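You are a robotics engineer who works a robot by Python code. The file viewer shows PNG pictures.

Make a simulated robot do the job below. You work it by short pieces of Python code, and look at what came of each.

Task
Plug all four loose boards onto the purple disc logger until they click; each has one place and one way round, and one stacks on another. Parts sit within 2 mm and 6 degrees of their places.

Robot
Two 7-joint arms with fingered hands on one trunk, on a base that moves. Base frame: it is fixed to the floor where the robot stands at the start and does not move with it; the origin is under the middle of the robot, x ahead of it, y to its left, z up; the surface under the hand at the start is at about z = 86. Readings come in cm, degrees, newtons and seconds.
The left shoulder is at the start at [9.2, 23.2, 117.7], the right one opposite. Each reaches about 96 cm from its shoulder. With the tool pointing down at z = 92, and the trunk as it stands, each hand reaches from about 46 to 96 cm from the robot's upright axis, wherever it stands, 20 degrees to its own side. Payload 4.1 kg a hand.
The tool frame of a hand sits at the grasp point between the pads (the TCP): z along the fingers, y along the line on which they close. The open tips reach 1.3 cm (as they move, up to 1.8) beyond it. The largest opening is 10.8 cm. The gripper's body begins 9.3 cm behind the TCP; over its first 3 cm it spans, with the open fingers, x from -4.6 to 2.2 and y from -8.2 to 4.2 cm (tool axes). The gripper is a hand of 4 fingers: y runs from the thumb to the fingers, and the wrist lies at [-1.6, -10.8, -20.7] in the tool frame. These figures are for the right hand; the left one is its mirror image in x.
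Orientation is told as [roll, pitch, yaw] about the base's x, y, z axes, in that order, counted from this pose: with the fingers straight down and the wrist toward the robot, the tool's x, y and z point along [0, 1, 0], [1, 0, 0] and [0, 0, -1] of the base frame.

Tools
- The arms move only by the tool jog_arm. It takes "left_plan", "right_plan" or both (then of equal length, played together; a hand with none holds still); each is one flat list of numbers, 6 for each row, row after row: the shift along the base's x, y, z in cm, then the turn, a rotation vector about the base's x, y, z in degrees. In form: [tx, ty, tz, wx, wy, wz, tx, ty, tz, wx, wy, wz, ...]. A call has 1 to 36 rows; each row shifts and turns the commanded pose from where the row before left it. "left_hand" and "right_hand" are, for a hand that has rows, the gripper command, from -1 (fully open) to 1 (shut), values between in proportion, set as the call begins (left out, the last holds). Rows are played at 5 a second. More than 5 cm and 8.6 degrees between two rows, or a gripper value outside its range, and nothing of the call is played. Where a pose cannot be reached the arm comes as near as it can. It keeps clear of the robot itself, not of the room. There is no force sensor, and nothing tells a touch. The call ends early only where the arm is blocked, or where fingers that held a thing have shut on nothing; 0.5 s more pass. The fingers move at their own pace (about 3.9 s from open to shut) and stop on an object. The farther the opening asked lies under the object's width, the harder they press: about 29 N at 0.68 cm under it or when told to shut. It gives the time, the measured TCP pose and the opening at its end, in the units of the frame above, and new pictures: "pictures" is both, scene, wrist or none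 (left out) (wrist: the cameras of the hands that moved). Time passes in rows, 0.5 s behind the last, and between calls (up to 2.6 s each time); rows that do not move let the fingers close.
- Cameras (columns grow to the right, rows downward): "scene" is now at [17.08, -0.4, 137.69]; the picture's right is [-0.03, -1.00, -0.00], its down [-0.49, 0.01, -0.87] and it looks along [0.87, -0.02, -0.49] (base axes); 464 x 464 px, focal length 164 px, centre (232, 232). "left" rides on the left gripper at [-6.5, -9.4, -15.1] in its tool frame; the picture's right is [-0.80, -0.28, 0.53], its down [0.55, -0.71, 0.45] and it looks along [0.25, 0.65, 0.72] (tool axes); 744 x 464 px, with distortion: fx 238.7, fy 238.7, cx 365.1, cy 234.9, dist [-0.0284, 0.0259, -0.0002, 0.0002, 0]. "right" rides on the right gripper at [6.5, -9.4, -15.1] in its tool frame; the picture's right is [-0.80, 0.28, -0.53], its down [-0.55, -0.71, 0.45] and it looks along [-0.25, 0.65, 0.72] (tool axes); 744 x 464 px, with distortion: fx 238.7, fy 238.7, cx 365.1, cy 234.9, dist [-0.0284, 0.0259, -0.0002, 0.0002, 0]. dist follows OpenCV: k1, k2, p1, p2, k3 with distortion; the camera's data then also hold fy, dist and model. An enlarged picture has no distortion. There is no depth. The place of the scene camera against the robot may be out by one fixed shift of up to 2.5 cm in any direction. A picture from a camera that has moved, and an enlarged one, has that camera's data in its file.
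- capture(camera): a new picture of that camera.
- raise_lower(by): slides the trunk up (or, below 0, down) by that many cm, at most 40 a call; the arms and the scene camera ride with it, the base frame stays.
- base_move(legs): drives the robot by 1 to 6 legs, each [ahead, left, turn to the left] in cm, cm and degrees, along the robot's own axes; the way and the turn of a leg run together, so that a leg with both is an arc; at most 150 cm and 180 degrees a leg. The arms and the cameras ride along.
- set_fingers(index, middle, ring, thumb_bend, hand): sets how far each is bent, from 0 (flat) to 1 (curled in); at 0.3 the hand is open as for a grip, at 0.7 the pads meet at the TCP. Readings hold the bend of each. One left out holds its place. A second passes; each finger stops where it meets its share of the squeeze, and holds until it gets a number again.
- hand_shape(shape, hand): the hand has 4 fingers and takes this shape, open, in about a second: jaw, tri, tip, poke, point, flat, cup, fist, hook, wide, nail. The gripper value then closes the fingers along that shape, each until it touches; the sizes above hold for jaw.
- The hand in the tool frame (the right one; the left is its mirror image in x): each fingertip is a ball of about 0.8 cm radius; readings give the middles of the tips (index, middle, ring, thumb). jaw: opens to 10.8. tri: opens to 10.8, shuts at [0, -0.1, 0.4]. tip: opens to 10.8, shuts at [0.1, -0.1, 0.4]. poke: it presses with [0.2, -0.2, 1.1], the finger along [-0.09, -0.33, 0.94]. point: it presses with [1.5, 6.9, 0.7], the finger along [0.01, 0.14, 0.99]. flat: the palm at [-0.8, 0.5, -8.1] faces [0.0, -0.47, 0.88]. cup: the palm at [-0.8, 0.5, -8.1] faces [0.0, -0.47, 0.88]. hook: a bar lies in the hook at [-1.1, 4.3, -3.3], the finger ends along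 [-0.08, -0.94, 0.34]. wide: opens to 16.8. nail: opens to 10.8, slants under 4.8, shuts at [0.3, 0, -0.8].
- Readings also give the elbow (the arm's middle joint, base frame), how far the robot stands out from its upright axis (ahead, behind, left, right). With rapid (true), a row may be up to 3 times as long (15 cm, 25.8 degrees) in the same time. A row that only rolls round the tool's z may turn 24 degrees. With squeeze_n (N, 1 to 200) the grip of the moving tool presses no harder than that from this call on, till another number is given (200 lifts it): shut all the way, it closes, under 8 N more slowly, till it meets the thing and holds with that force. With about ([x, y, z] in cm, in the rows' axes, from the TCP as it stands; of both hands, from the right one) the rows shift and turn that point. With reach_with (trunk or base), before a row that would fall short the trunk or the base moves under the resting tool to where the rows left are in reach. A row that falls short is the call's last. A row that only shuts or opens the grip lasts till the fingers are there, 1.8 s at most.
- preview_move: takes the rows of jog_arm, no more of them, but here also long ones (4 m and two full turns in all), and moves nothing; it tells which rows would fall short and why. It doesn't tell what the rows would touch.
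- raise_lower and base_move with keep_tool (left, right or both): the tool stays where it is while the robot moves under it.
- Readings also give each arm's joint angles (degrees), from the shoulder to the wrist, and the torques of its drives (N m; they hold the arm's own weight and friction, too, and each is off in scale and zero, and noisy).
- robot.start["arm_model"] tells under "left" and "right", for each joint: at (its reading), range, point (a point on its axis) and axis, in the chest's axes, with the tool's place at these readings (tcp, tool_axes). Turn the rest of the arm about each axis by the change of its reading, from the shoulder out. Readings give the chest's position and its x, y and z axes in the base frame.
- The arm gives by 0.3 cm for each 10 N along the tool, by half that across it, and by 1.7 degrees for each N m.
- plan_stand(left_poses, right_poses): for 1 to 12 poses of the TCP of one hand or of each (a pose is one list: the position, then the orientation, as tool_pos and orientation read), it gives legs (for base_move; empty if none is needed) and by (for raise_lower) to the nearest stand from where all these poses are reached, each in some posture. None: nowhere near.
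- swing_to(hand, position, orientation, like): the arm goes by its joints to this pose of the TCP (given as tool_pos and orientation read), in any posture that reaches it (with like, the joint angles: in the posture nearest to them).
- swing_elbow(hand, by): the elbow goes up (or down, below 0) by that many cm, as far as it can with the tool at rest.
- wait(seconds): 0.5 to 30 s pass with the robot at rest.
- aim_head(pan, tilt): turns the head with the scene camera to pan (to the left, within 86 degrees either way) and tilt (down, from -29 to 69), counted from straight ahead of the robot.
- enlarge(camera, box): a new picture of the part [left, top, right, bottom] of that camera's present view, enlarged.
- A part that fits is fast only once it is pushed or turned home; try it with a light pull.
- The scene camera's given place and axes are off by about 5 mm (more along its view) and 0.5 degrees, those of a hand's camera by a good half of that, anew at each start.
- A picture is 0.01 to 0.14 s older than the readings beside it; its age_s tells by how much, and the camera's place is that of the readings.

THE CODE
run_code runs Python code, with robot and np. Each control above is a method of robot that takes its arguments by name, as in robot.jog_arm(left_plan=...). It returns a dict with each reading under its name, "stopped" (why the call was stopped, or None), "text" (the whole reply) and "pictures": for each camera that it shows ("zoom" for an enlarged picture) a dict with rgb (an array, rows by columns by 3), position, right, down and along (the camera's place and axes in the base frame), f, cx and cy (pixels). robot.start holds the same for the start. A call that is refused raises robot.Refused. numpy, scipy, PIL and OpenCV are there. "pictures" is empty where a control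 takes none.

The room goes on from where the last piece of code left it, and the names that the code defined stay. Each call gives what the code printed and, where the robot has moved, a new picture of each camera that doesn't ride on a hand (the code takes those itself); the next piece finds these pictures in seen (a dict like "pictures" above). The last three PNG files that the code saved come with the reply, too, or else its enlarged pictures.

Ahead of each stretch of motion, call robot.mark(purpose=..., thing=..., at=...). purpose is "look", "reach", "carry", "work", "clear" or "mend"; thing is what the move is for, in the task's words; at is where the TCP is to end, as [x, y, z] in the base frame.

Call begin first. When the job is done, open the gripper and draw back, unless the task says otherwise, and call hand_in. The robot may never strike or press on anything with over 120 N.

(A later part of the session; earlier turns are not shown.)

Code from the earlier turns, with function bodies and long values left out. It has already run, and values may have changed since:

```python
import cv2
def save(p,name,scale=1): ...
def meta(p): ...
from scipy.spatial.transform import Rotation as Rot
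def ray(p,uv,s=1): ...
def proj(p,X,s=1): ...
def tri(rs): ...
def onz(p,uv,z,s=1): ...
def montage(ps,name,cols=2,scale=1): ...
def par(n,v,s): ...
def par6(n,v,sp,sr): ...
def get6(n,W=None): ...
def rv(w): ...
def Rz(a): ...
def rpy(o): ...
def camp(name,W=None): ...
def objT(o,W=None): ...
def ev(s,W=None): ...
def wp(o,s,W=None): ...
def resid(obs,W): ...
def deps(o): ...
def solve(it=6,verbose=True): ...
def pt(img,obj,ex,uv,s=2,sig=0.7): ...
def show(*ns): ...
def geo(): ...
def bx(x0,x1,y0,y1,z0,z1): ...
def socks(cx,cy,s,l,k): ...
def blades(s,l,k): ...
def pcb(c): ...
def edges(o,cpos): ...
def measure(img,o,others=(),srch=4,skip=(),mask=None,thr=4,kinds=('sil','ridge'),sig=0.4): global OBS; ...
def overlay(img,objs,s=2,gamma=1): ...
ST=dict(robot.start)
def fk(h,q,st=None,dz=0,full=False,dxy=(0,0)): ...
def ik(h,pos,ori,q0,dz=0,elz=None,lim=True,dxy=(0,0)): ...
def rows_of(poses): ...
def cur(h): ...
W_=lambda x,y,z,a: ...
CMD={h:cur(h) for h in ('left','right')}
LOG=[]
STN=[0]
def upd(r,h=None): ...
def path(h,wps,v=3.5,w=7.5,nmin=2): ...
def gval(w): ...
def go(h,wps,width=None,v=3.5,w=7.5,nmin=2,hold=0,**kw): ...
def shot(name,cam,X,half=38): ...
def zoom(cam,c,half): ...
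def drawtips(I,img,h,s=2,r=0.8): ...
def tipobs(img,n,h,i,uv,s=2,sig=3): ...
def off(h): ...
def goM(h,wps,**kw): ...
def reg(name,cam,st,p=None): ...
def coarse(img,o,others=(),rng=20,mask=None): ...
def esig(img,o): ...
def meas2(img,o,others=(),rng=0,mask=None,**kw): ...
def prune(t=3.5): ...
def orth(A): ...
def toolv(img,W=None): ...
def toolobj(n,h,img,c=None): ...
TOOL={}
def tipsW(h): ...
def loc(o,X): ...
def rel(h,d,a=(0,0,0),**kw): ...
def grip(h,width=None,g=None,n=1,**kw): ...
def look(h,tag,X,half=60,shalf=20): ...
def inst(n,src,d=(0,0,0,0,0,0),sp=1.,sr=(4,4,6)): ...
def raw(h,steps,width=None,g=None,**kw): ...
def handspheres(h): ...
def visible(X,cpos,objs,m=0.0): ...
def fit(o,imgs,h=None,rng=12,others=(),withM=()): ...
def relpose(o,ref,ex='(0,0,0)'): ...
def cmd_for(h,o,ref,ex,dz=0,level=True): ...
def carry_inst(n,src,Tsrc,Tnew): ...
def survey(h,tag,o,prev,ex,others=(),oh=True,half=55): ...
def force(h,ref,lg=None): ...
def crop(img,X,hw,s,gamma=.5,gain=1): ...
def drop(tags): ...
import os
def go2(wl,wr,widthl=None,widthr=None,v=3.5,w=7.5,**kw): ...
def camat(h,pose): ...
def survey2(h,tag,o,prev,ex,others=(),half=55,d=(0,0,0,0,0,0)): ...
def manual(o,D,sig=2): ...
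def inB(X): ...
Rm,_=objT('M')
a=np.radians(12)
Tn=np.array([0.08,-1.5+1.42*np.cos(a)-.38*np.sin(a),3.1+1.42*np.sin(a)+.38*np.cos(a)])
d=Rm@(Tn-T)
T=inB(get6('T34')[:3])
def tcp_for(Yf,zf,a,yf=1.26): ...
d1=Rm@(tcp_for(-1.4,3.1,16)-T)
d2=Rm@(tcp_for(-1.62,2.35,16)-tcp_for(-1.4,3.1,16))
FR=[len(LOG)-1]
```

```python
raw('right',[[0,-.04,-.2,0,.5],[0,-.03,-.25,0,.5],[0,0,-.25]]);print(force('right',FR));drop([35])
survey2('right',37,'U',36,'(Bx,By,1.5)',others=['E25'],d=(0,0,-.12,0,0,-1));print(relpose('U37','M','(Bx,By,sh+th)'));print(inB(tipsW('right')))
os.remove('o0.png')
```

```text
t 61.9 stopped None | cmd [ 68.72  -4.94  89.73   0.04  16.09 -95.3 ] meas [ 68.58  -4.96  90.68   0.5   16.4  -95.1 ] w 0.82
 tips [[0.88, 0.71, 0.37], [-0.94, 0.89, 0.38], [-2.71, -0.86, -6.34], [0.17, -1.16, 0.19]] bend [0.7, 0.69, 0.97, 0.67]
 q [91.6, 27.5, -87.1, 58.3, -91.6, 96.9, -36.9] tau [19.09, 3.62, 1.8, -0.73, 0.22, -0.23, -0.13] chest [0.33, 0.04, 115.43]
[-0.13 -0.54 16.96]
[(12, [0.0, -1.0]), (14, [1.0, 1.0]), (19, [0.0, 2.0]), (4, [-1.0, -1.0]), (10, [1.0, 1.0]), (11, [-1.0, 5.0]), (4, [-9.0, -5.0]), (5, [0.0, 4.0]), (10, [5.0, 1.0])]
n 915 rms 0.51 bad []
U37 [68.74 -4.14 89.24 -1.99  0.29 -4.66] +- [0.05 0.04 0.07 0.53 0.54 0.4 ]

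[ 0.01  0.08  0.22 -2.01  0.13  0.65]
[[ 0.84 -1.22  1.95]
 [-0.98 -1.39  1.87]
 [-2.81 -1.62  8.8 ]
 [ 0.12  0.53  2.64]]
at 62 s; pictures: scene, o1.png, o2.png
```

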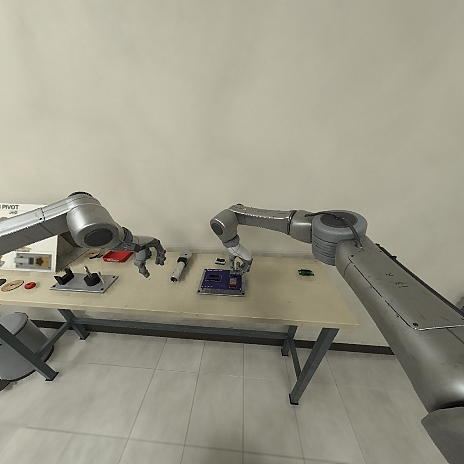

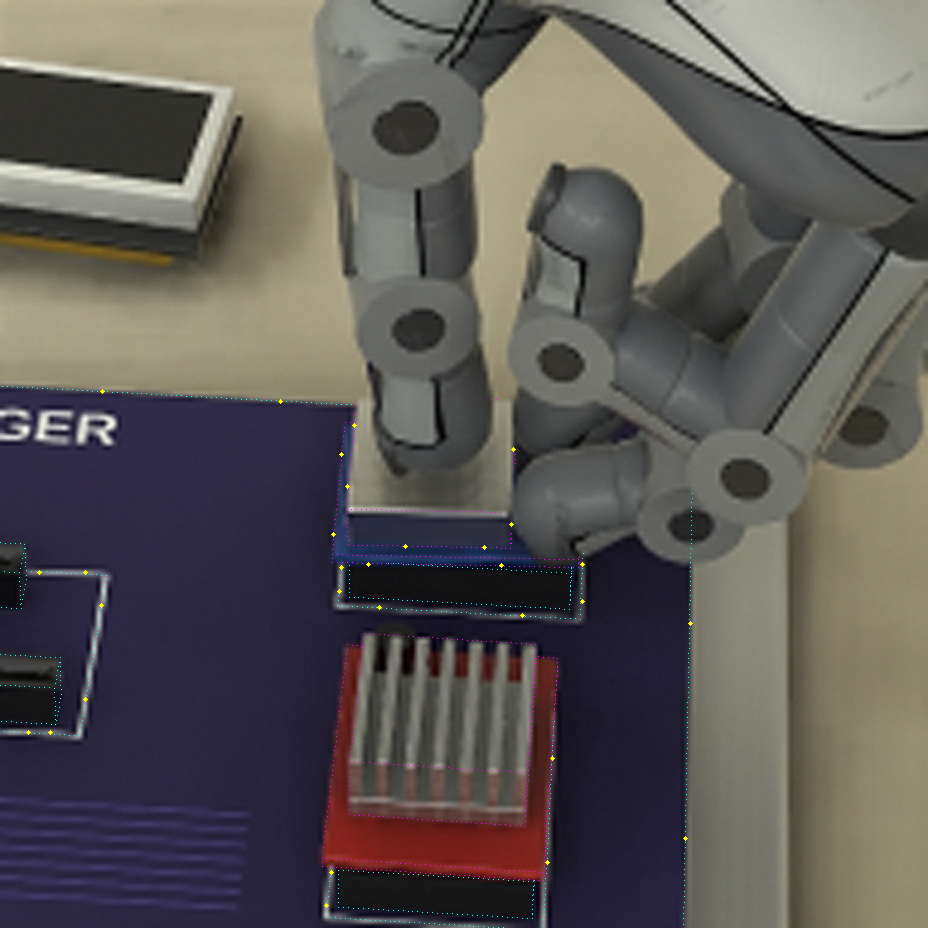

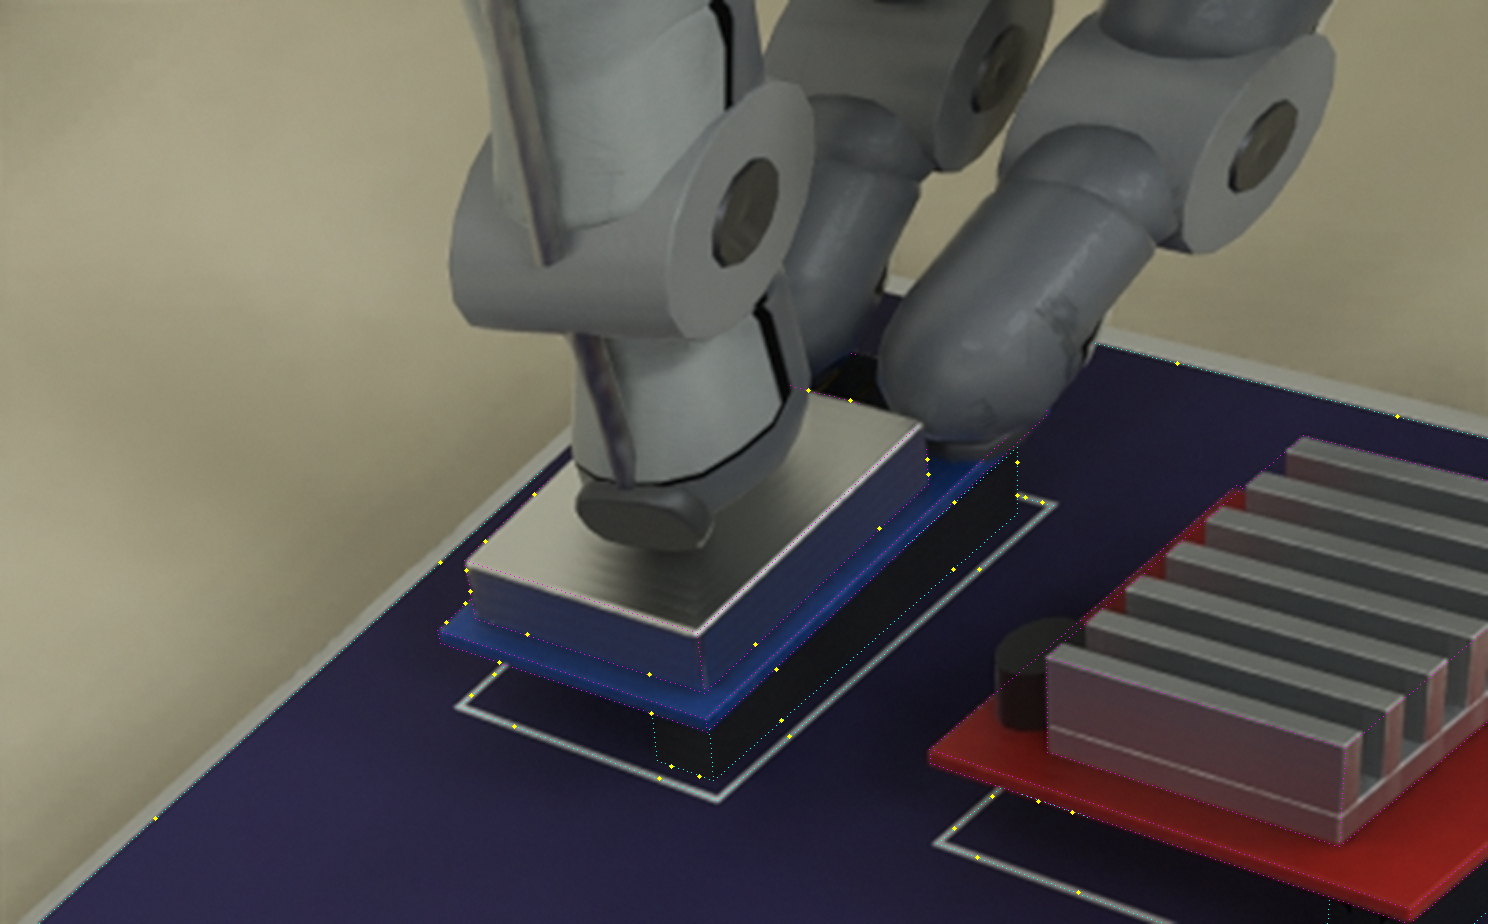

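```python
raw('right',[[0,-.07,-.2,0,.7],[0,-.07,-.2,0,.7]]);print(force('right',FR));drop([36])
survey2('right',38,'U',37,'(Bx,By,1.5)',others=['E25'],d=(0,0,-.02,1,0,0));print(relpose('U38','M','(Bx,By,sh+th)'));print(inB(tipsW('right')))
os.remove('o0.png');os.remove('o1.png')
```

```text
t 62.8 stopped None | cmd [ 68.72  -5.08  89.33   0.04  17.49 -95.3 ] meas [ 68.6   -5.01  90.44   0.5   18.3  -95.2 ] w 0.98
 tips [[0.88, 0.71, 0.37], [-1.03, 1.08, 0.35], [-2.72, -0.7, -6.09], [0.02, -1.18, 0.36]] bend [0.71, 0.69, 0.96, 0.67]
 q [90.9, 28.6, -86.4, 59.3, -91.3, 95.7, -36.8] tau [15.6, 2.21, -0.49, -0.04, -0.02, -0.17, -0.17] chest [0.17, 0.14, 115.31]
[ 0.41 -0.46 23.54]
[(13, [-1.0, -4.0]), (12, [1.0, 1.0]), (18, [-1.0, 3.0]), (5, [-3.0, -4.0]), (10, [1.0, 1.0]), (11, [-2.0, 6.0]), (4, [-9.0, -8.0]), (6, [1.0, 4.0]), (10, [4.0, 2.0])]
n 909 rms 0.51 bad []
U38 [68.73 -4.2  89.15 -0.91  0.08 -4.85] +- [0.05 0.04 0.07 0.35 0.55 0.39]

[ 0.02  0.03  0.14 -0.91  0.01  0.48]
[[ 0.87 -1.42  1.77]
 [-1.04 -1.77  1.65]
 [-2.78 -2.1   8.31]
 [ 0.01  0.38  2.36]]
at 63 s; pictures: scene, o2.png
```

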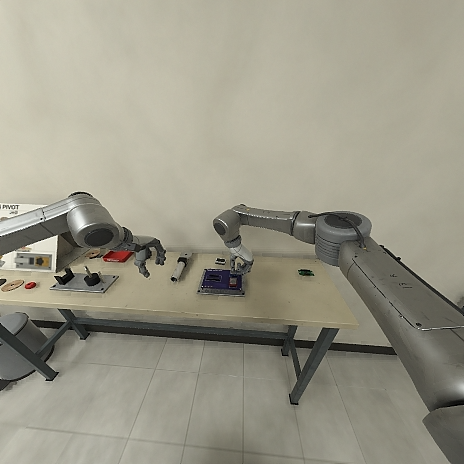

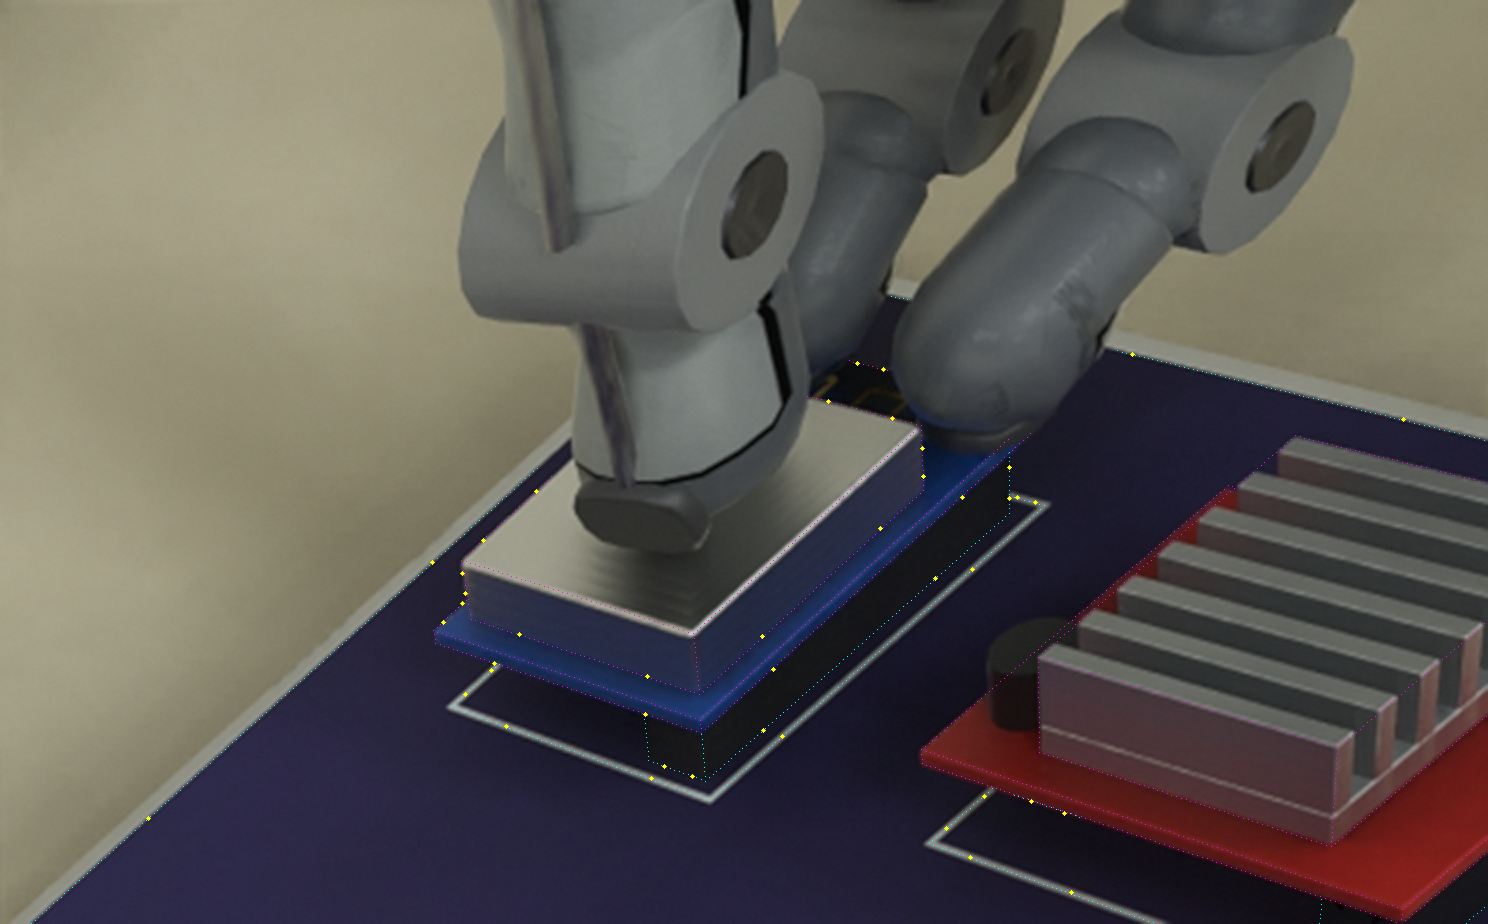

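```python
robot.mark(purpose='clear',thing='blue board',at=[68.3,-9,95])
go('right',[[68.72,-5.08,92,0,16,-95.3],[68.4,-9,95,0,8,-82]],v=1.8,w=5,width=1.3);drop([37])
survey2('right',39,'U',38,'(Bx,By,1.5)',others=['E25'],d=(0,0,.08,1,0,0));print(relpose('U39','M','(Bx,By,sh+th)'))
inst('E39','E25',sp=.3,sr=2);fit('E39',['R39','S39','L39'],'right',others=['U39']);print(relpose('E39','M','(Cx,Cy,sh+th)'))
p,Rt,pts,axs=fk('right',ST['right_joint angles'],full=True);print(pts[3:],axs[4:])
shot('Sw','scene',pts[5],45);shot('Lw','left',pts[5],110)
def drawarm(img,h):
    I=overlay(img,[]);p,Rt,pts,axs=fk(h,ST[h+'_joint angles'],full=True);c=camp(img)
    for k,col in ((4,(255,0,0)),(5,(0,255,0)),(6,(0,128,255))):
        for t in range(-12,13):
            q=proj(c,pts[5]+t*axs[k],2);cv2.circle(I,(int(q[0]),int(q[1])),4 if t%5==0 else 2,col,-1 if t>=0 else 1)
    return I
save(drawarm('Sw','right'),'o0.png');save(drawarm('Lw','right'),'o1.png');save(overlay('L39',['U39','E39','M']),'o2.png')
```

```text
t 64.7 stopped None | cmd [ 68.4  -9.   95.    0.    8.  -82. ] meas [ 68.22  -8.97  94.95   0.1    8.   -81.9 ] w 1.43
 tips [[0.99, 1.42, 0.52], [-0.97, 1.34, 0.32], [-2.69, -0.67, -5.96], [0.05, -1.5, 0.31]] bend [0.65, 0.65, 0.95, 0.64]
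 q [96.8, 32.3, -90.0, 66.0, -95.2, 100.4, -47.7] tau [29.08, 7.44, 6.53, -2.09, 0.36, 0.42, 0.04] chest [0.59, 0.13, 115.28]
[(15, [0.0, 1.0]), (14, [1.0, 1.0]), (20, [-2.0, 2.0]), (8, [-1.0, 3.0]), (10, [1.0, 1.0]), (12, [-8.0, 2.0]), (7, [-1.0, 0.0]), (9, [1.0, 3.0]), (10, [1.0, 3.0])]
n 922 rms 0.53 bad []
U39 [68.74 -4.21 89.18  0.06 -0.62 -4.99] +- [0.05 0.04 0.07 0.27 0.35 0.24]

[ 0.01  0.01  0.16  0.11 -0.6   0.33]
[(8, [-1.0, 0.0]), (10, [1.0, 0.0]), (8, [-1.0, 0.0])]
n 948 rms 0.54 bad []
E39 [63.56 -3.71 89.26  0.63  0.91 -5.62] +- [0.05 0.04 0.07 0.34 0.26 0.21]

[ 0.02  0.03  0.23  0.53  0.98 -0.3 ]
[[ 46.86 -28.3  123.95]
 [ 55.91 -22.06 123.13]
 [ 65.03  -1.38 117.2 ]
 [ 65.42  -4.   112.38]] [[ 0.63  0.76 -0.16]
 [-0.76  0.55 -0.36]
 [ 0.07 -0.48 -0.88]]
at 65 s; pictures: scene, o0.png, o1.png, o2.png
```

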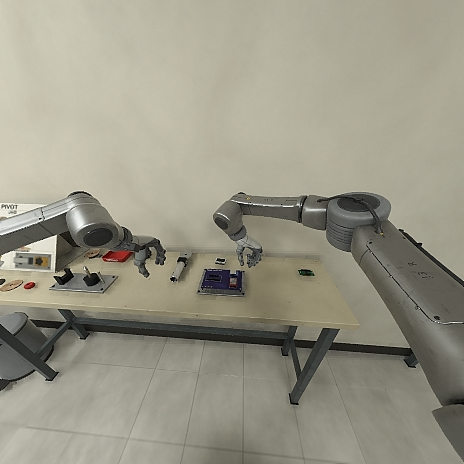

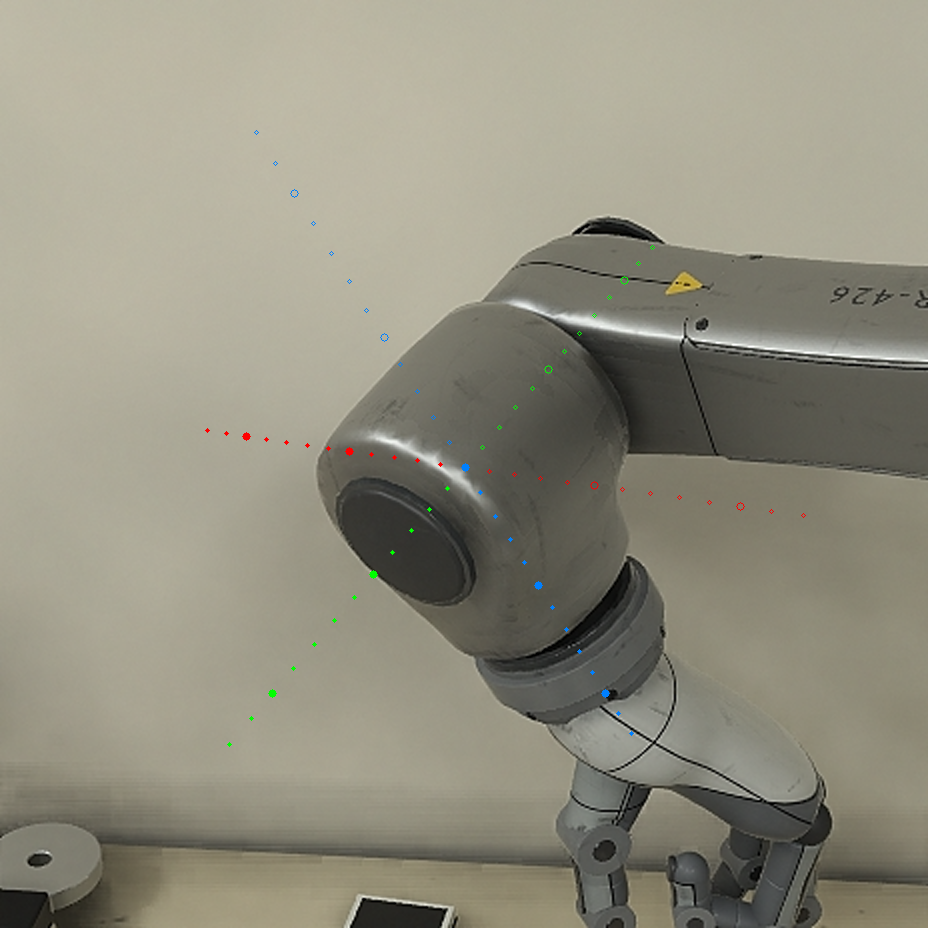

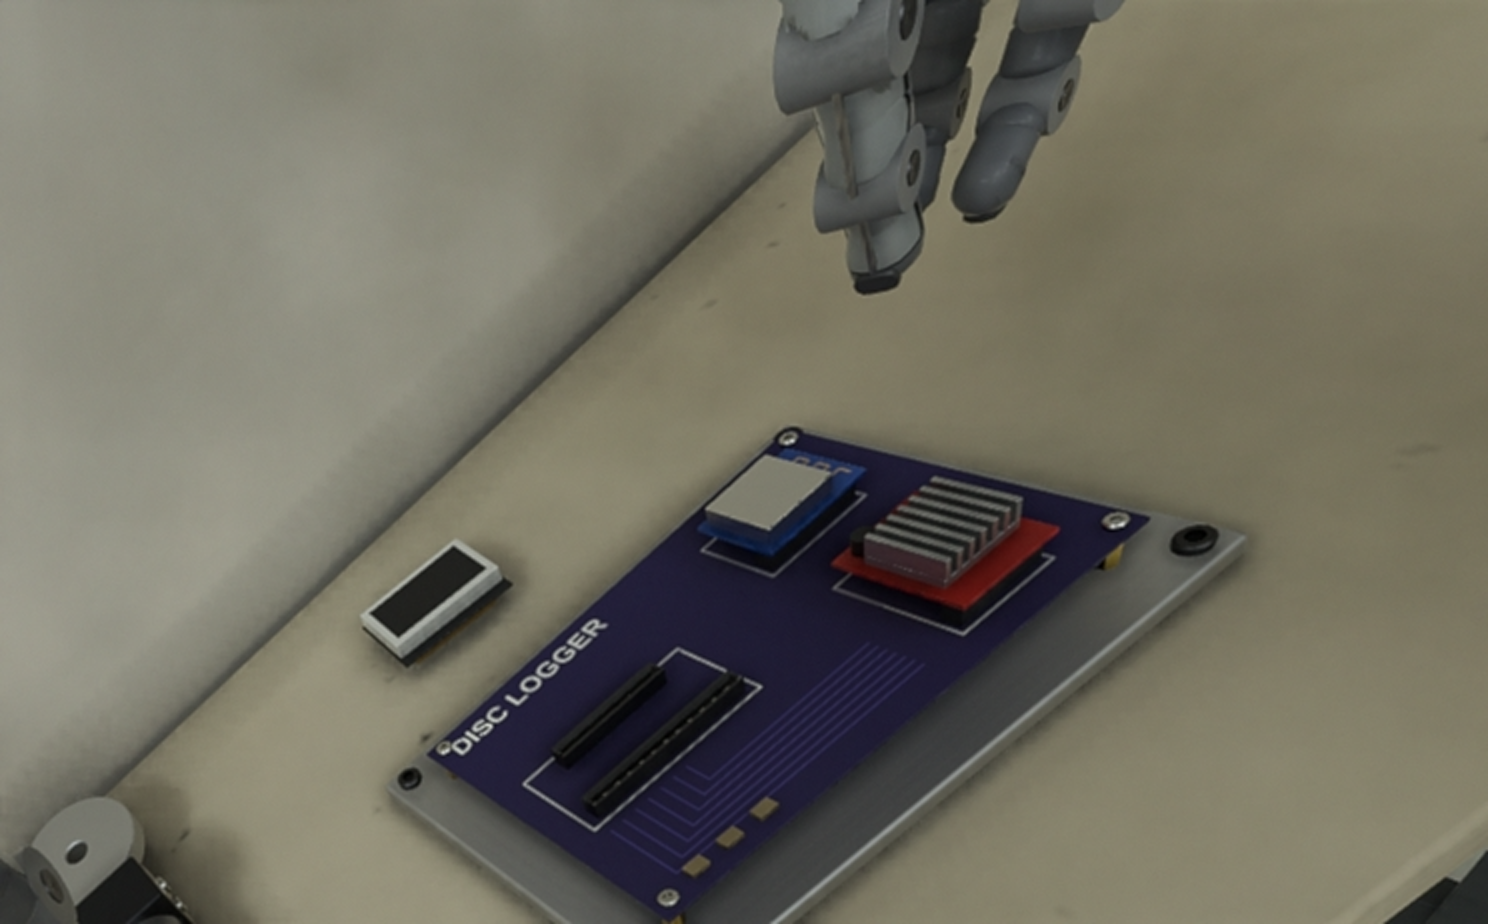

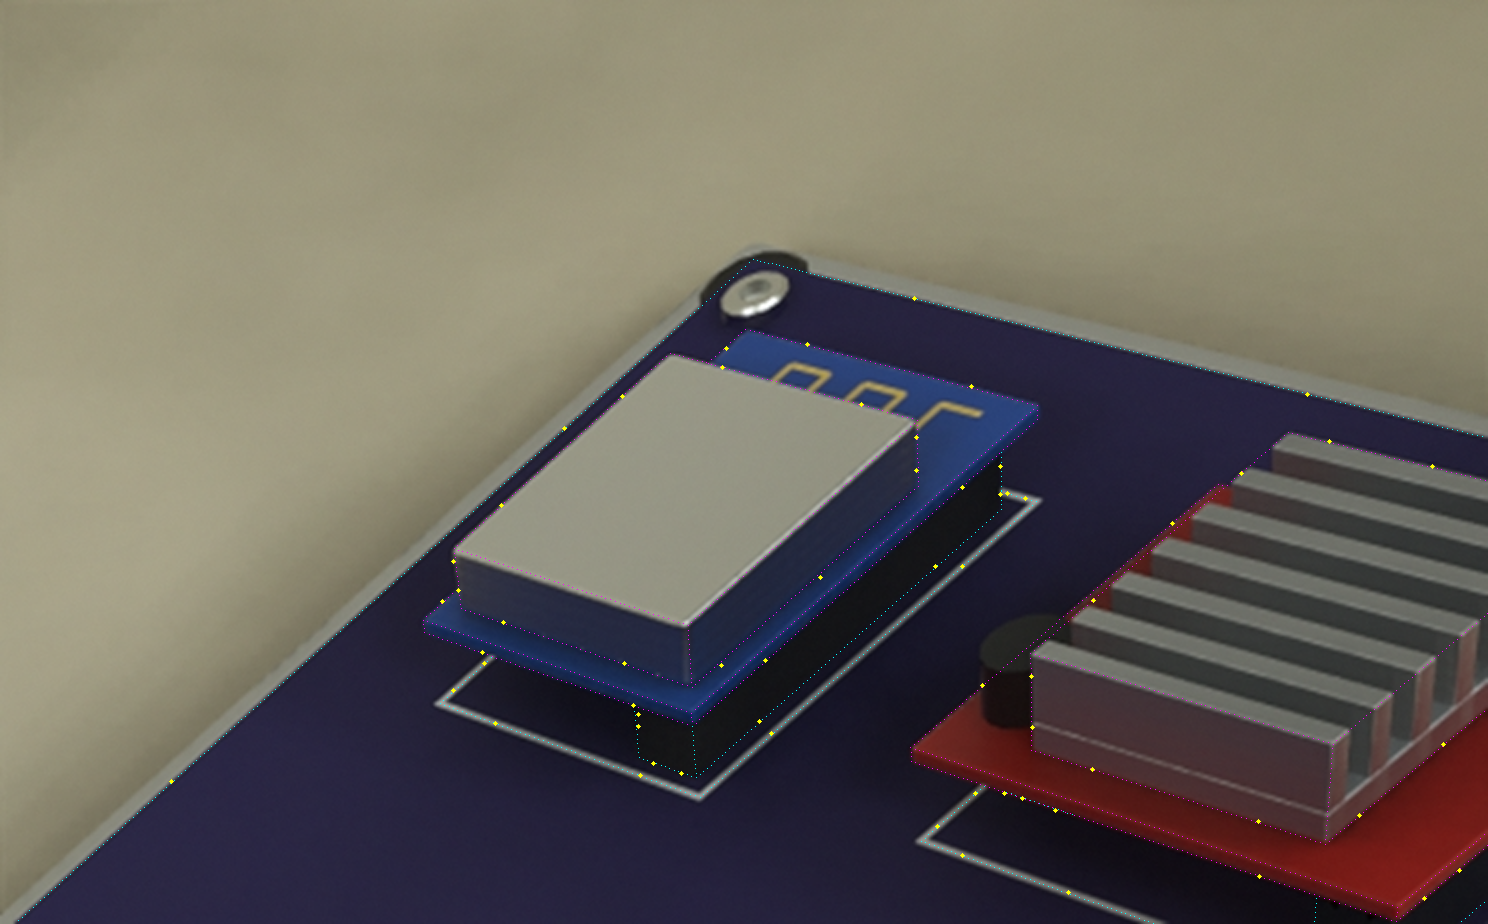

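```python
robot.mark(purpose='work',thing='red board',at=[63.55,-3.75,91.35])
def toolpose(n):
    Rm,t=objT(n);a=Rot.from_matrix(Rm).as_euler('xyz',degrees=True);return np.r_[t,a]
def offv(h):
    d=toolpose(TOOL[h])-CMD[h];d[5]=(d[5]+180)%360-180;return d
d=offv('right');print(d)
c=wp('M','(Cx+.03,Cy,2.08)')
go('right',[np.r_[c+[.3,-.4,3.0],0,3.5,-94]-d,np.r_[c+[0,0,1.55],0,3,-95.3]-d],width=0,v=2,w=4);FR=[len(LOG)-1];drop([38])
survey2('right',40,'E',39,'(Cx,Cy,2)',others=['U39']);print(relpose('E40','M','(Cx,Cy,sh+th)'));print(loc('E40',tipsW('right')))
os.remove('o0.png')
```

```text
[-0.26  0.08 -0.07  0.    0.12  0.18]
t 66.3 stopped None | cmd [ 63.83  -3.83  91.87  -0.     2.88 -95.48] meas [ 63.79  -3.57  91.91   0.     2.7  -95.5 ] w 0.01
 tips [[0.88, 0.38, 0.47], [-1.03, 0.35, 0.44], [-2.66, -0.75, -6.56], [0.17, -0.61, 0.36]] bend [0.7, 0.71, 0.99, 0.7]
 q [99.2, 22.0, -97.8, 62.0, -85.6, 103.7, -29.2] tau [27.97, 8.12, 5.94, -2.49, 0.33, 0.58, 0.04] chest [0.59, 0.17, 115.29]
[(14, [-1.0, -2.0]), (11, [-1.0, 0.0]), (20, [-2.0, 2.0]), (11, [-2.0, -1.0]), (9, [1.0, 1.0]), (13, [-5.0, 3.0]), (5, [-1.0, 0.0]), (7, [1.0, -1.0]), (10, [-1.0, 1.0])]
n 966 rms 0.56 bad []
E40 [63.57 -3.72 89.26  0.29  0.9  -5.71] +- [0.05 0.04 0.07 0.33 0.37 0.27]

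[ 0.01  0.02  0.23  0.19  0.93 -0.39]
[[ 1.06 -0.26  2.1 ]
 [-0.85 -0.24  2.11]
 [-2.58  0.54  9.12]
 [ 0.35  0.72  2.25]]
at 66 s; pictures: scene, o1.png, o2.png
```

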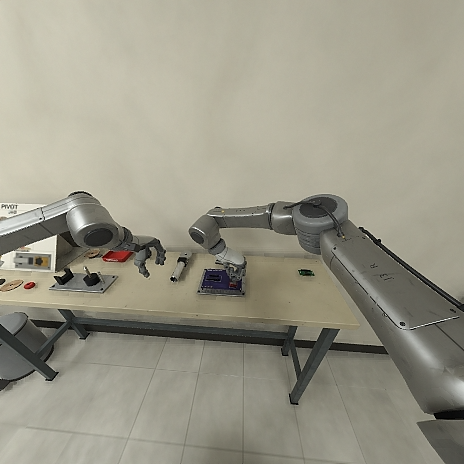

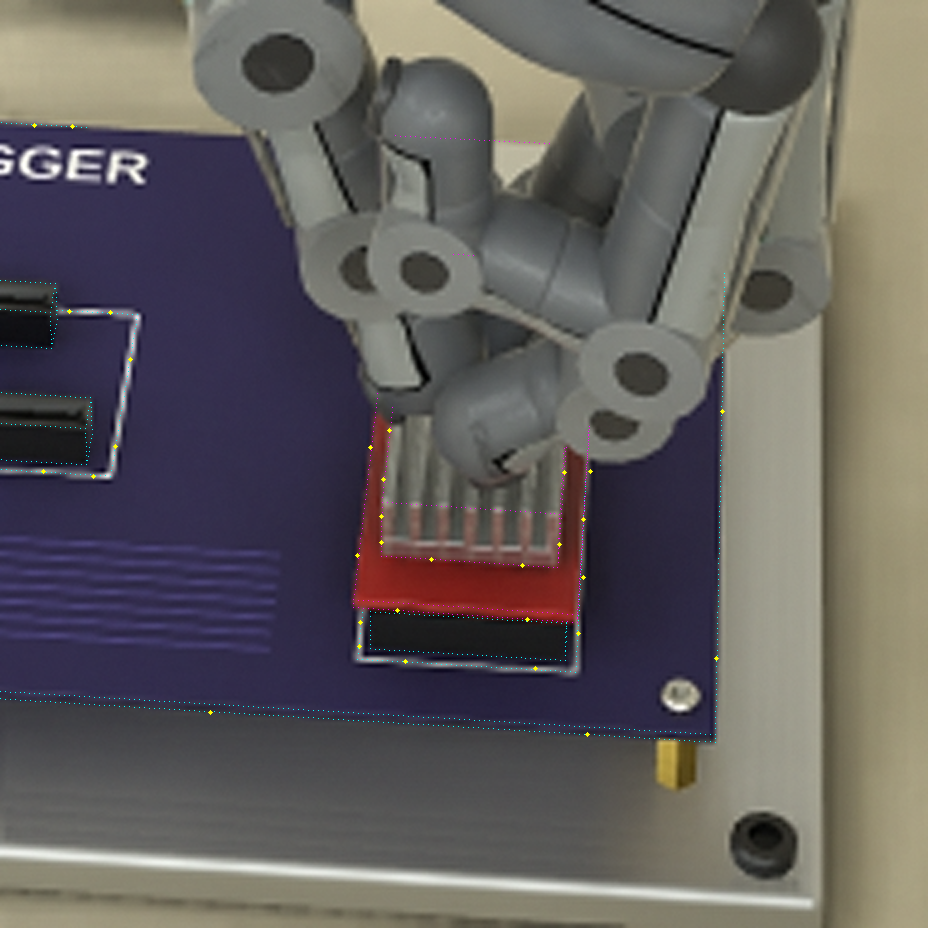

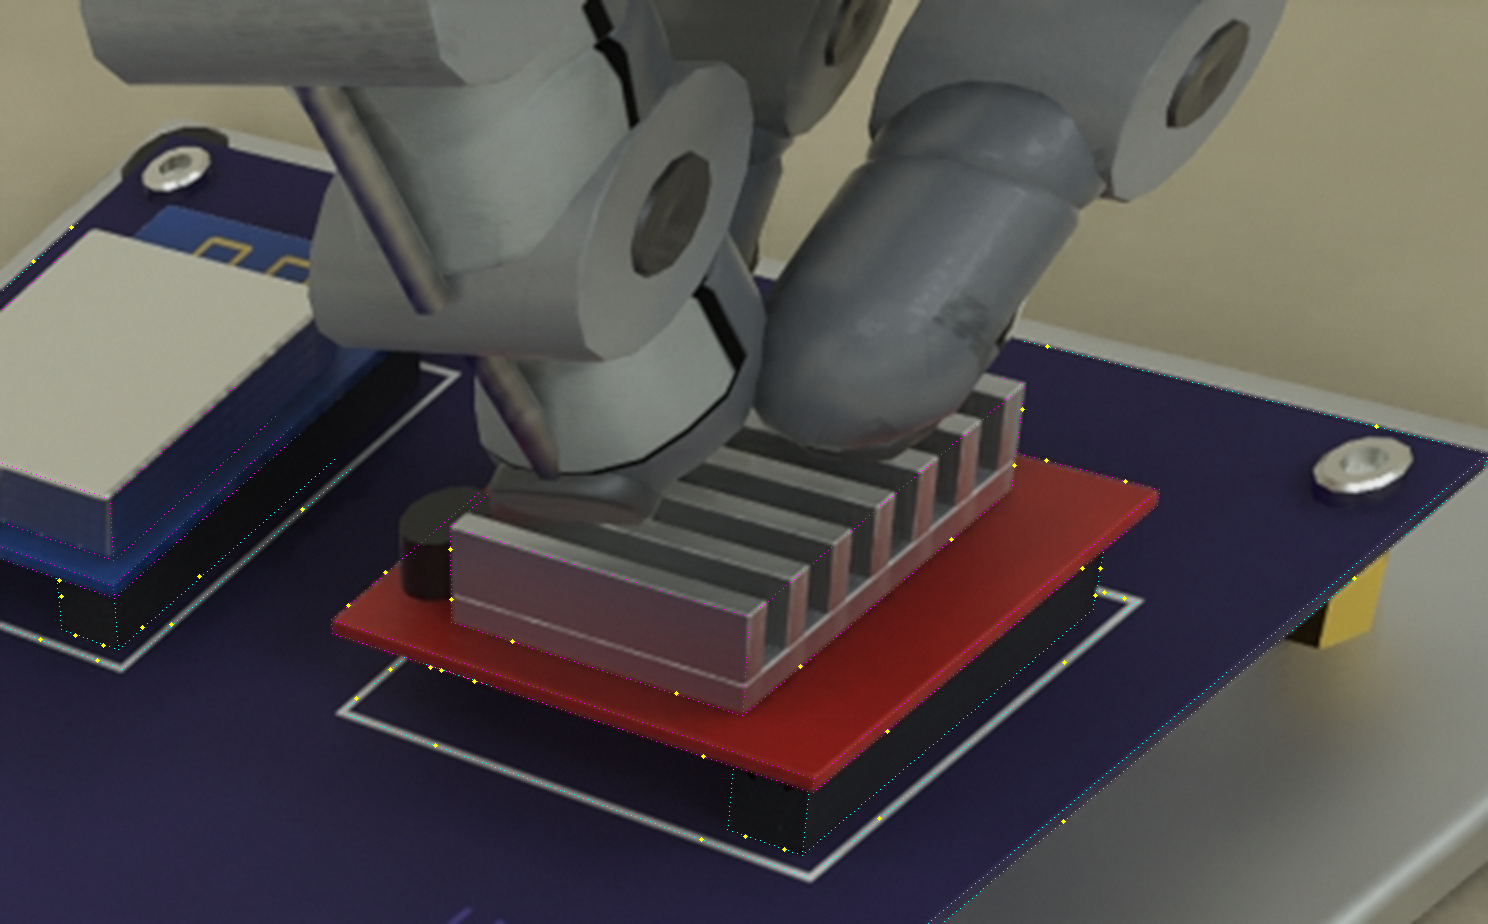

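```python
raw('right',[[-.17,-.2,-.15],[0,0,-.2],[0,0,-.2]]);F=force('right',FR)
survey2('right',41,'E',40,'(Cx,Cy,2)',others=['U39']);print('>>>',F,relpose('E41','M','(Cx,Cy,sh+th)'));print(loc('E41',tipsW('right')));drop([40])
raw('right',[[0,0,-.3],[0,0,-.4],[0,0,-.35]]);F=force('right',FR)
survey2('right',42,'E',41,'(Cx,Cy,2)',others=['U39'],d=(0,0,-.05,0,-.4,0));print('>>>',F,relpose('E42','M','(Cx,Cy,sh+th)'));print(loc('E42',tipsW('right')));drop([41])
os.remove('o0.png');os.remove('o1.png')
```

```text
t 67.4 stopped None | cmd [ 63.66  -4.03  91.32  -0.     2.88 -95.48] meas [ 63.53  -4.04  91.57   0.1    2.7  -95.5 ] w 0.01
 tips [[0.94, 0.34, 0.36], [-1.03, 0.35, 0.44], [-2.74, -0.63, -6.61], [0.11, -0.72, 0.3]] bend [0.7, 0.71, 0.99, 0.7]
 q [98.8, 22.4, -97.9, 63.1, -85.8, 103.5, -28.6] tau [26.2, 6.88, 4.85, -2.34, 0.44, 0.04, -0.01] chest [0.51, 0.29, 115.32]
[(14, [-2.0, 1.0]), (11, [1.0, 0.0]), (20, [-2.0, 2.0]), (9, [-4.0, 1.0]), (9, [2.0, 1.0]), (14, [-5.0, 4.0]), (5, [0.0, -2.0]), (7, [1.0, 0.0]), (8, [1.0, -2.0])]
n 1064 rms 0.55 bad [('L40M', '((Bx-Bs-sw,By-Bl,0),(Bx-Bs-sw,By+Bl,0))', [-3.0, -3.0])]
E41 [63.56 -3.73 89.26  1.73  0.78 -5.53] +- [0.04 0.04 0.07 0.32 0.36 0.26]

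>>> [-0.38 -0.61  4.41] [ 0.02  0.    0.23  1.64  0.95 -0.2 ]
[[ 0.88 -0.56  1.9 ]
 [-1.08 -0.57  1.79]
 [-2.92  0.27  8.83]
 [ 0.05  0.5   1.97]]
t 68.5 stopped None | cmd [ 63.66  -4.03  90.27  -0.     2.88 -95.48] meas [ 63.39  -4.17  91.48   0.5    2.5  -95.7 ] w 0.01
 tips [[0.9, 0.19, 0.4], [-0.9, 0.16, 0.31], [-2.72, -0.54, -6.94], [0.11, -0.58, 0.36]] bend [0.71, 0.72, 1.0, 0.7]
 q [98.6, 22.2, -98.1, 62.7, -86.2, 103.3, -28.4] tau [15.01, 1.38, 1.39, -0.62, 0.63, -2.49, -0.32] chest [0.23, 0.25, 115.46]
[(14, [-1.0, 2.0]), (11, [1.0, 1.0]), (19, [-2.0, 3.0]), (11, [-1.0, 5.0]), (9, [1.0, 2.0]), (13, [-7.0, 7.0]), (5, [-1.0, 1.0]), (7, [-1.0, 0.0]), (9, [-1.0, 2.0])]
n 1059 rms 0.53 bad []
E42 [63.56 -3.71 89.19  1.95  0.25 -5.36] +- [0.04 0.04 0.07 0.31 0.36 0.26]

>>> [-1.95 -3.7  26.52] [ 0.01  0.02  0.16  1.91  0.44 -0.02]
[[ 0.8  -0.53  1.82]
 [-1.   -0.49  1.88]
 [-2.93  0.14  9.1 ]
 [ 0.01  0.25  1.85]]
at 68 s; pictures: scene, o2.png
```

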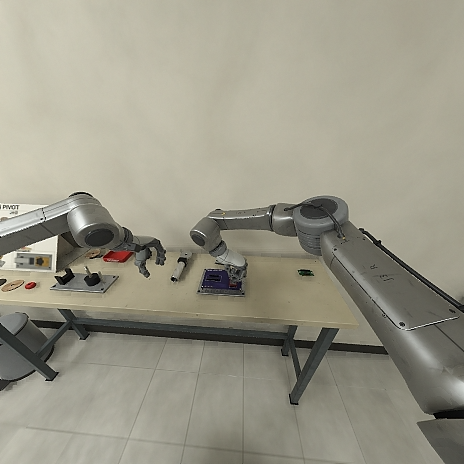

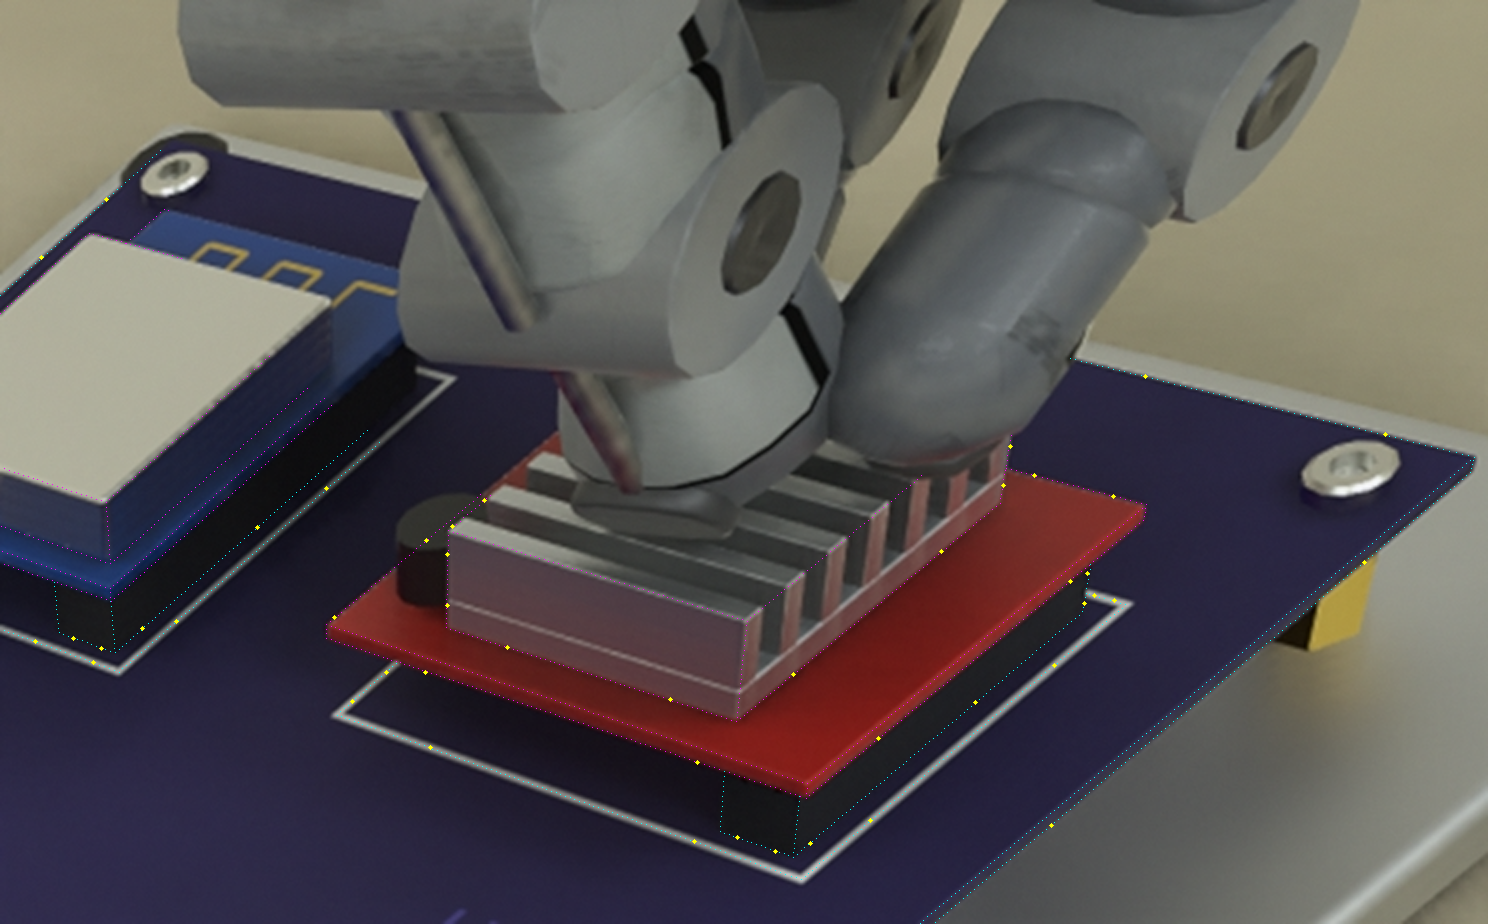

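```python
raw('right',[[.03,.09,0,0,-1.2],[.02,.09,0,0,-1.2]]);F=force('right',FR)
survey2('right',43,'E',42,'(Cx,Cy,2)',others=['U39'],d=(0,0,0,-1,0,0));print('>>>',F,relpose('E43','M','(Cx,Cy,sh+th)'));print(loc('E43',tipsW('right')));drop([42])
os.remove('o0.png');os.remove('o1.png')
# plan for green, on paper
show('G0');A=wp('M','(Ax,Ay,2)');print(A)
for dxy in [(6,0),(8,0),(10,0),(8,5),(12,0)]:
  for elz in (116,122,127):
    q=np.array(ST['right_joint angles'])
    for pos,yaw in [([64,-10,92],-100),([64,-5,92],-140),(A,-185.3)]: q,e,el=ik('right',pos,[0,0,yaw],q,0,elz,lim=False,dxy=dxy)
    p,Rt,pts,axs=fk('right',q,full=True,dxy=dxy);n=Rz(-5.3)[:,0]
    wallgap=lambda X,r:(np.array([85.9,4.5,0])-X)@n-r
    s=np.sqrt(1-(axs[5]@n)**2)
    print(dxy,elz,q.round(0),round(e,2),el.round(0),'gap to table edge plane',round(wallgap(pts[5]+4*axs[5],4.3*s),1),round(wallgap(pts[5]-10.5*axs[5],4*s),1))
```

```text
t 69.4 stopped None | cmd [ 63.71  -3.85  90.27  -0.     0.48 -95.48] meas [ 63.4   -3.99  91.56   0.6    0.5  -95.7 ] w 0.01
 tips [[0.94, 0.39, 0.33], [-0.9, 0.16, 0.31], [-2.65, -0.4, -7.09], [0.24, -0.53, 0.19]] bend [0.7, 0.72, 1.0, 0.7]
 q [99.0, 20.7, -98.8, 61.2, -86.3, 104.7, -28.8] tau [15.3, 2.59, 1.7, -0.46, 0.66, -2.48, -0.26] chest [0.26, 0.27, 115.44]
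[(15, [-1.0, 0.0]), (10, [1.0, 1.0]), (19, [0.0, 1.0]), (12, [1.0, -2.0]), (9, [2.0, 1.0]), (12, [-5.0, 5.0]), (8, [-1.0, 0.0]), (7, [-1.0, 0.0]), (9, [-1.0, 1.0])]
n 1057 rms 0.53 bad []
E43 [63.55 -3.7  89.19  1.38  0.15 -5.19] +- [0.04 0.04 0.07 0.31 0.35 0.26]

>>> [-1.83 -3.05 25.69] [0.01 0.02 0.16 1.36 0.28 0.14]
[[ 0.81 -0.6   1.93]
 [-1.03 -0.36  1.92]
 [-2.87  0.33  9.28]
 [ 0.12  0.33  2.04]]
G0 [ 70.77 -36.84  86.97  -0.     0.   174.19] +- [0.07 0.06 0.07 0.02 0.02 0.15]

[66.92  4.4  90.18]
(6, 0) 116 [  91.   12. -102.   33.  -41.  103.   40.] 0.0 [ 53. -17. 116.] gap to table edge plane 6.4 -0.8
(6, 0) 122 [ 103.    9. -140.   41.   -4.   94.   28.] 0.0 [ 52. -14. 122.] gap to table edge plane 5.6 0.4
(6, 0) 127 [ 114.    1. -168.   52.   25.   90.   14.] 0.74 [ 48.  -6. 127.] gap to table edge plane 5.2 2.8
(8, 0) 116 [ 90.  15. -95.  42. -47. 101.  46.] 0.0 [ 55. -19. 116.] gap to table edge plane 6.8 -1.2
(8, 0) 122 [ 101.   14. -126.   47.  -18.   91.   36.] 0.0 [ 55. -17. 122.] gap to table edge plane 6.1 -0.4
(8, 0) 127 [ 113.    5. -158.   55.   15.   88.   19.] 0.01 [ 52. -10. 127.] gap to table edge plane 5.0 1.5
(10, 0) 116 [ 89.  18. -93.  50. -49.  98.  50.] 0.0 [ 57. -21. 116.] gap to table edge plane 7.1 -1.5
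(10, 0) 122 [ 100.   17. -118.   54.  -25.   89.   41.] 0.0 [ 57. -19. 122.] gap to table edge plane 6.5 -0.8
(10, 0) 127 [ 110.   12. -142.   59.   -1.   84.   28.] 0.0 [ 55. -14. 127.] gap to table edge plane 5.6 0.4
(8, 5) 116 [ 87.  23. -92.  50. -51. 101.  46.] 0.0 [ 55. -19. 116.] gap to table edge plane 6.9 -1.3
(8, 5) 122 [  98.   22. -118.   54.  -28.   91.   37.] 0.0 [ 55. -17. 122.] gap to table edge plane 6.3 -0.5
(8, 5) 127 [ 109.   16. -143.   58.   -4.   85.   25.] 0.0 [ 54. -13. 127.] gap to table edge plane 5.4 0.8
(12, 0) 116 [ 88.  20. -91.  56. -50.  96.  54.] 0.0 [ 59. -22. 116.] gap to table edge plane 7.4 -1.8
(12, 0) 122 [  99.   20. -113.   59.  -30.   87.   45.] 0.0 [ 59. -20. 122.] gap to table edge plane 6.8 -1.2
(12, 0) 127 [ 108.   16. -133.   63.  -10.   81.   34.] 0.0 [ 58. -17. 127.] gap to table edge plane 6.0 -0.2
at 69 s; pictures: scene, o2.png
```

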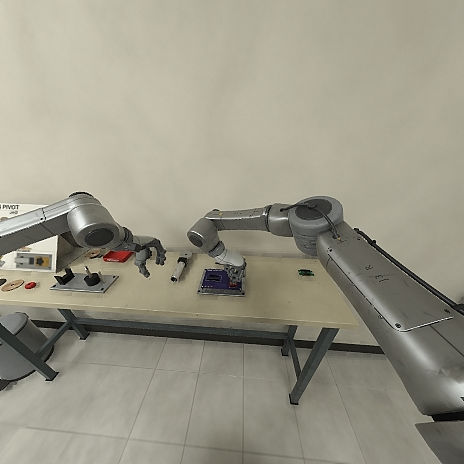

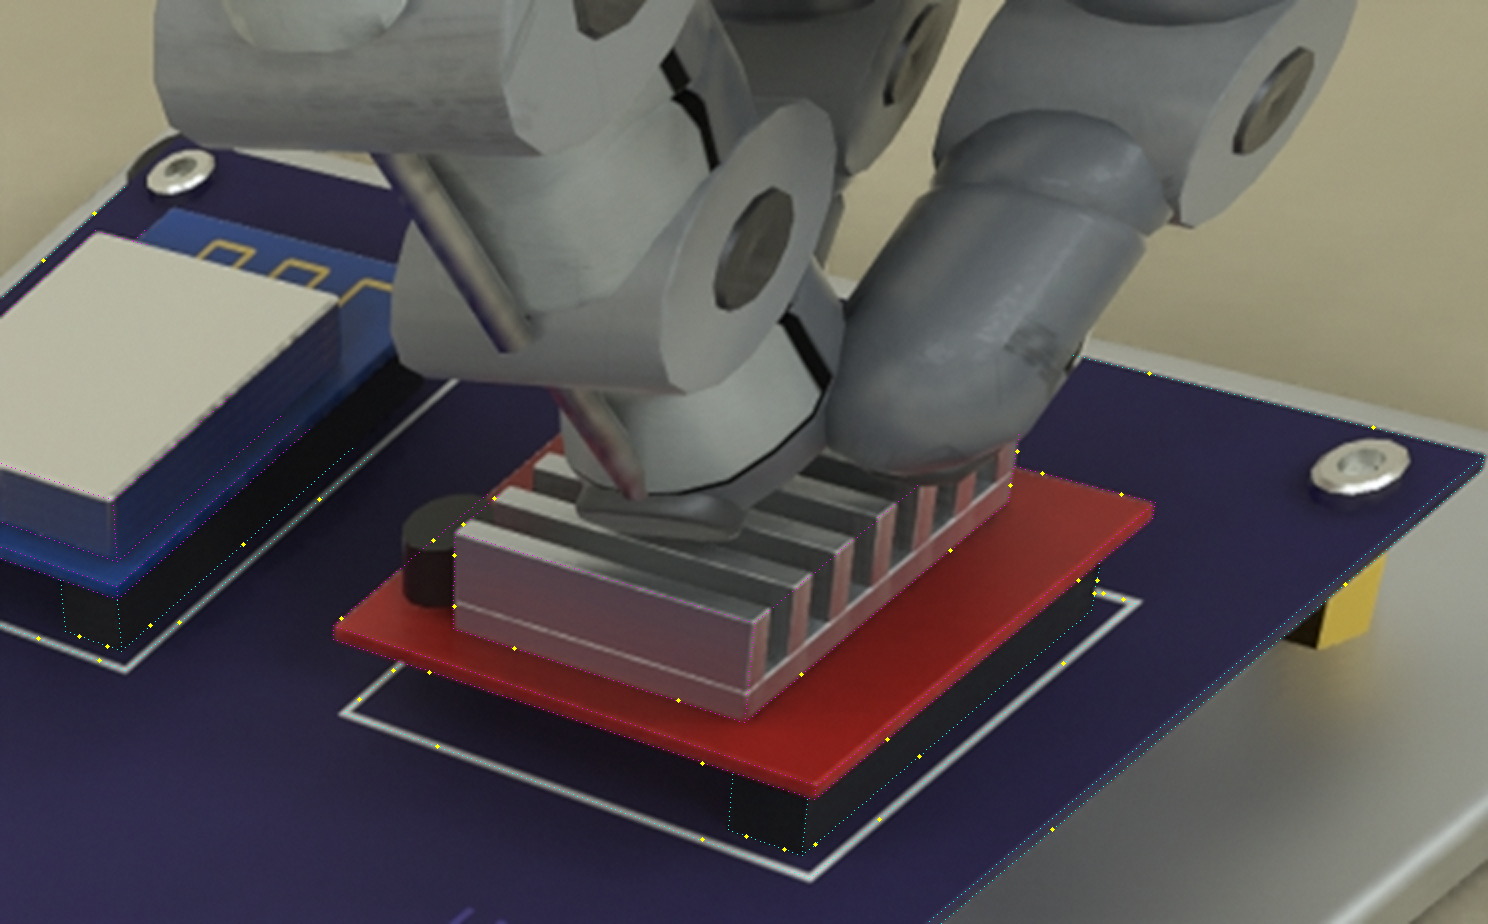

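```python
reg('Swall','scene',STN[0],zoom('scene',(225,335),38));save(overlay('Swall',[],gamma=.7),'o0.png')
reg('Swall2','scene',STN[0],zoom('scene',(370,350),38));save(overlay('Swall2',[],gamma=.7),'o1.png')
print(loc('M',np.array([onz(camp('S_main'),(40,73),86.06,2),onz(camp('S_main'),(920,115),86.06,2)])))
```

```text
[[ 19.23  18.17  -2.12]
 [ 19.25 -14.01  -2.12]]
at 69 s; pictures: o0.png, o1.png
```

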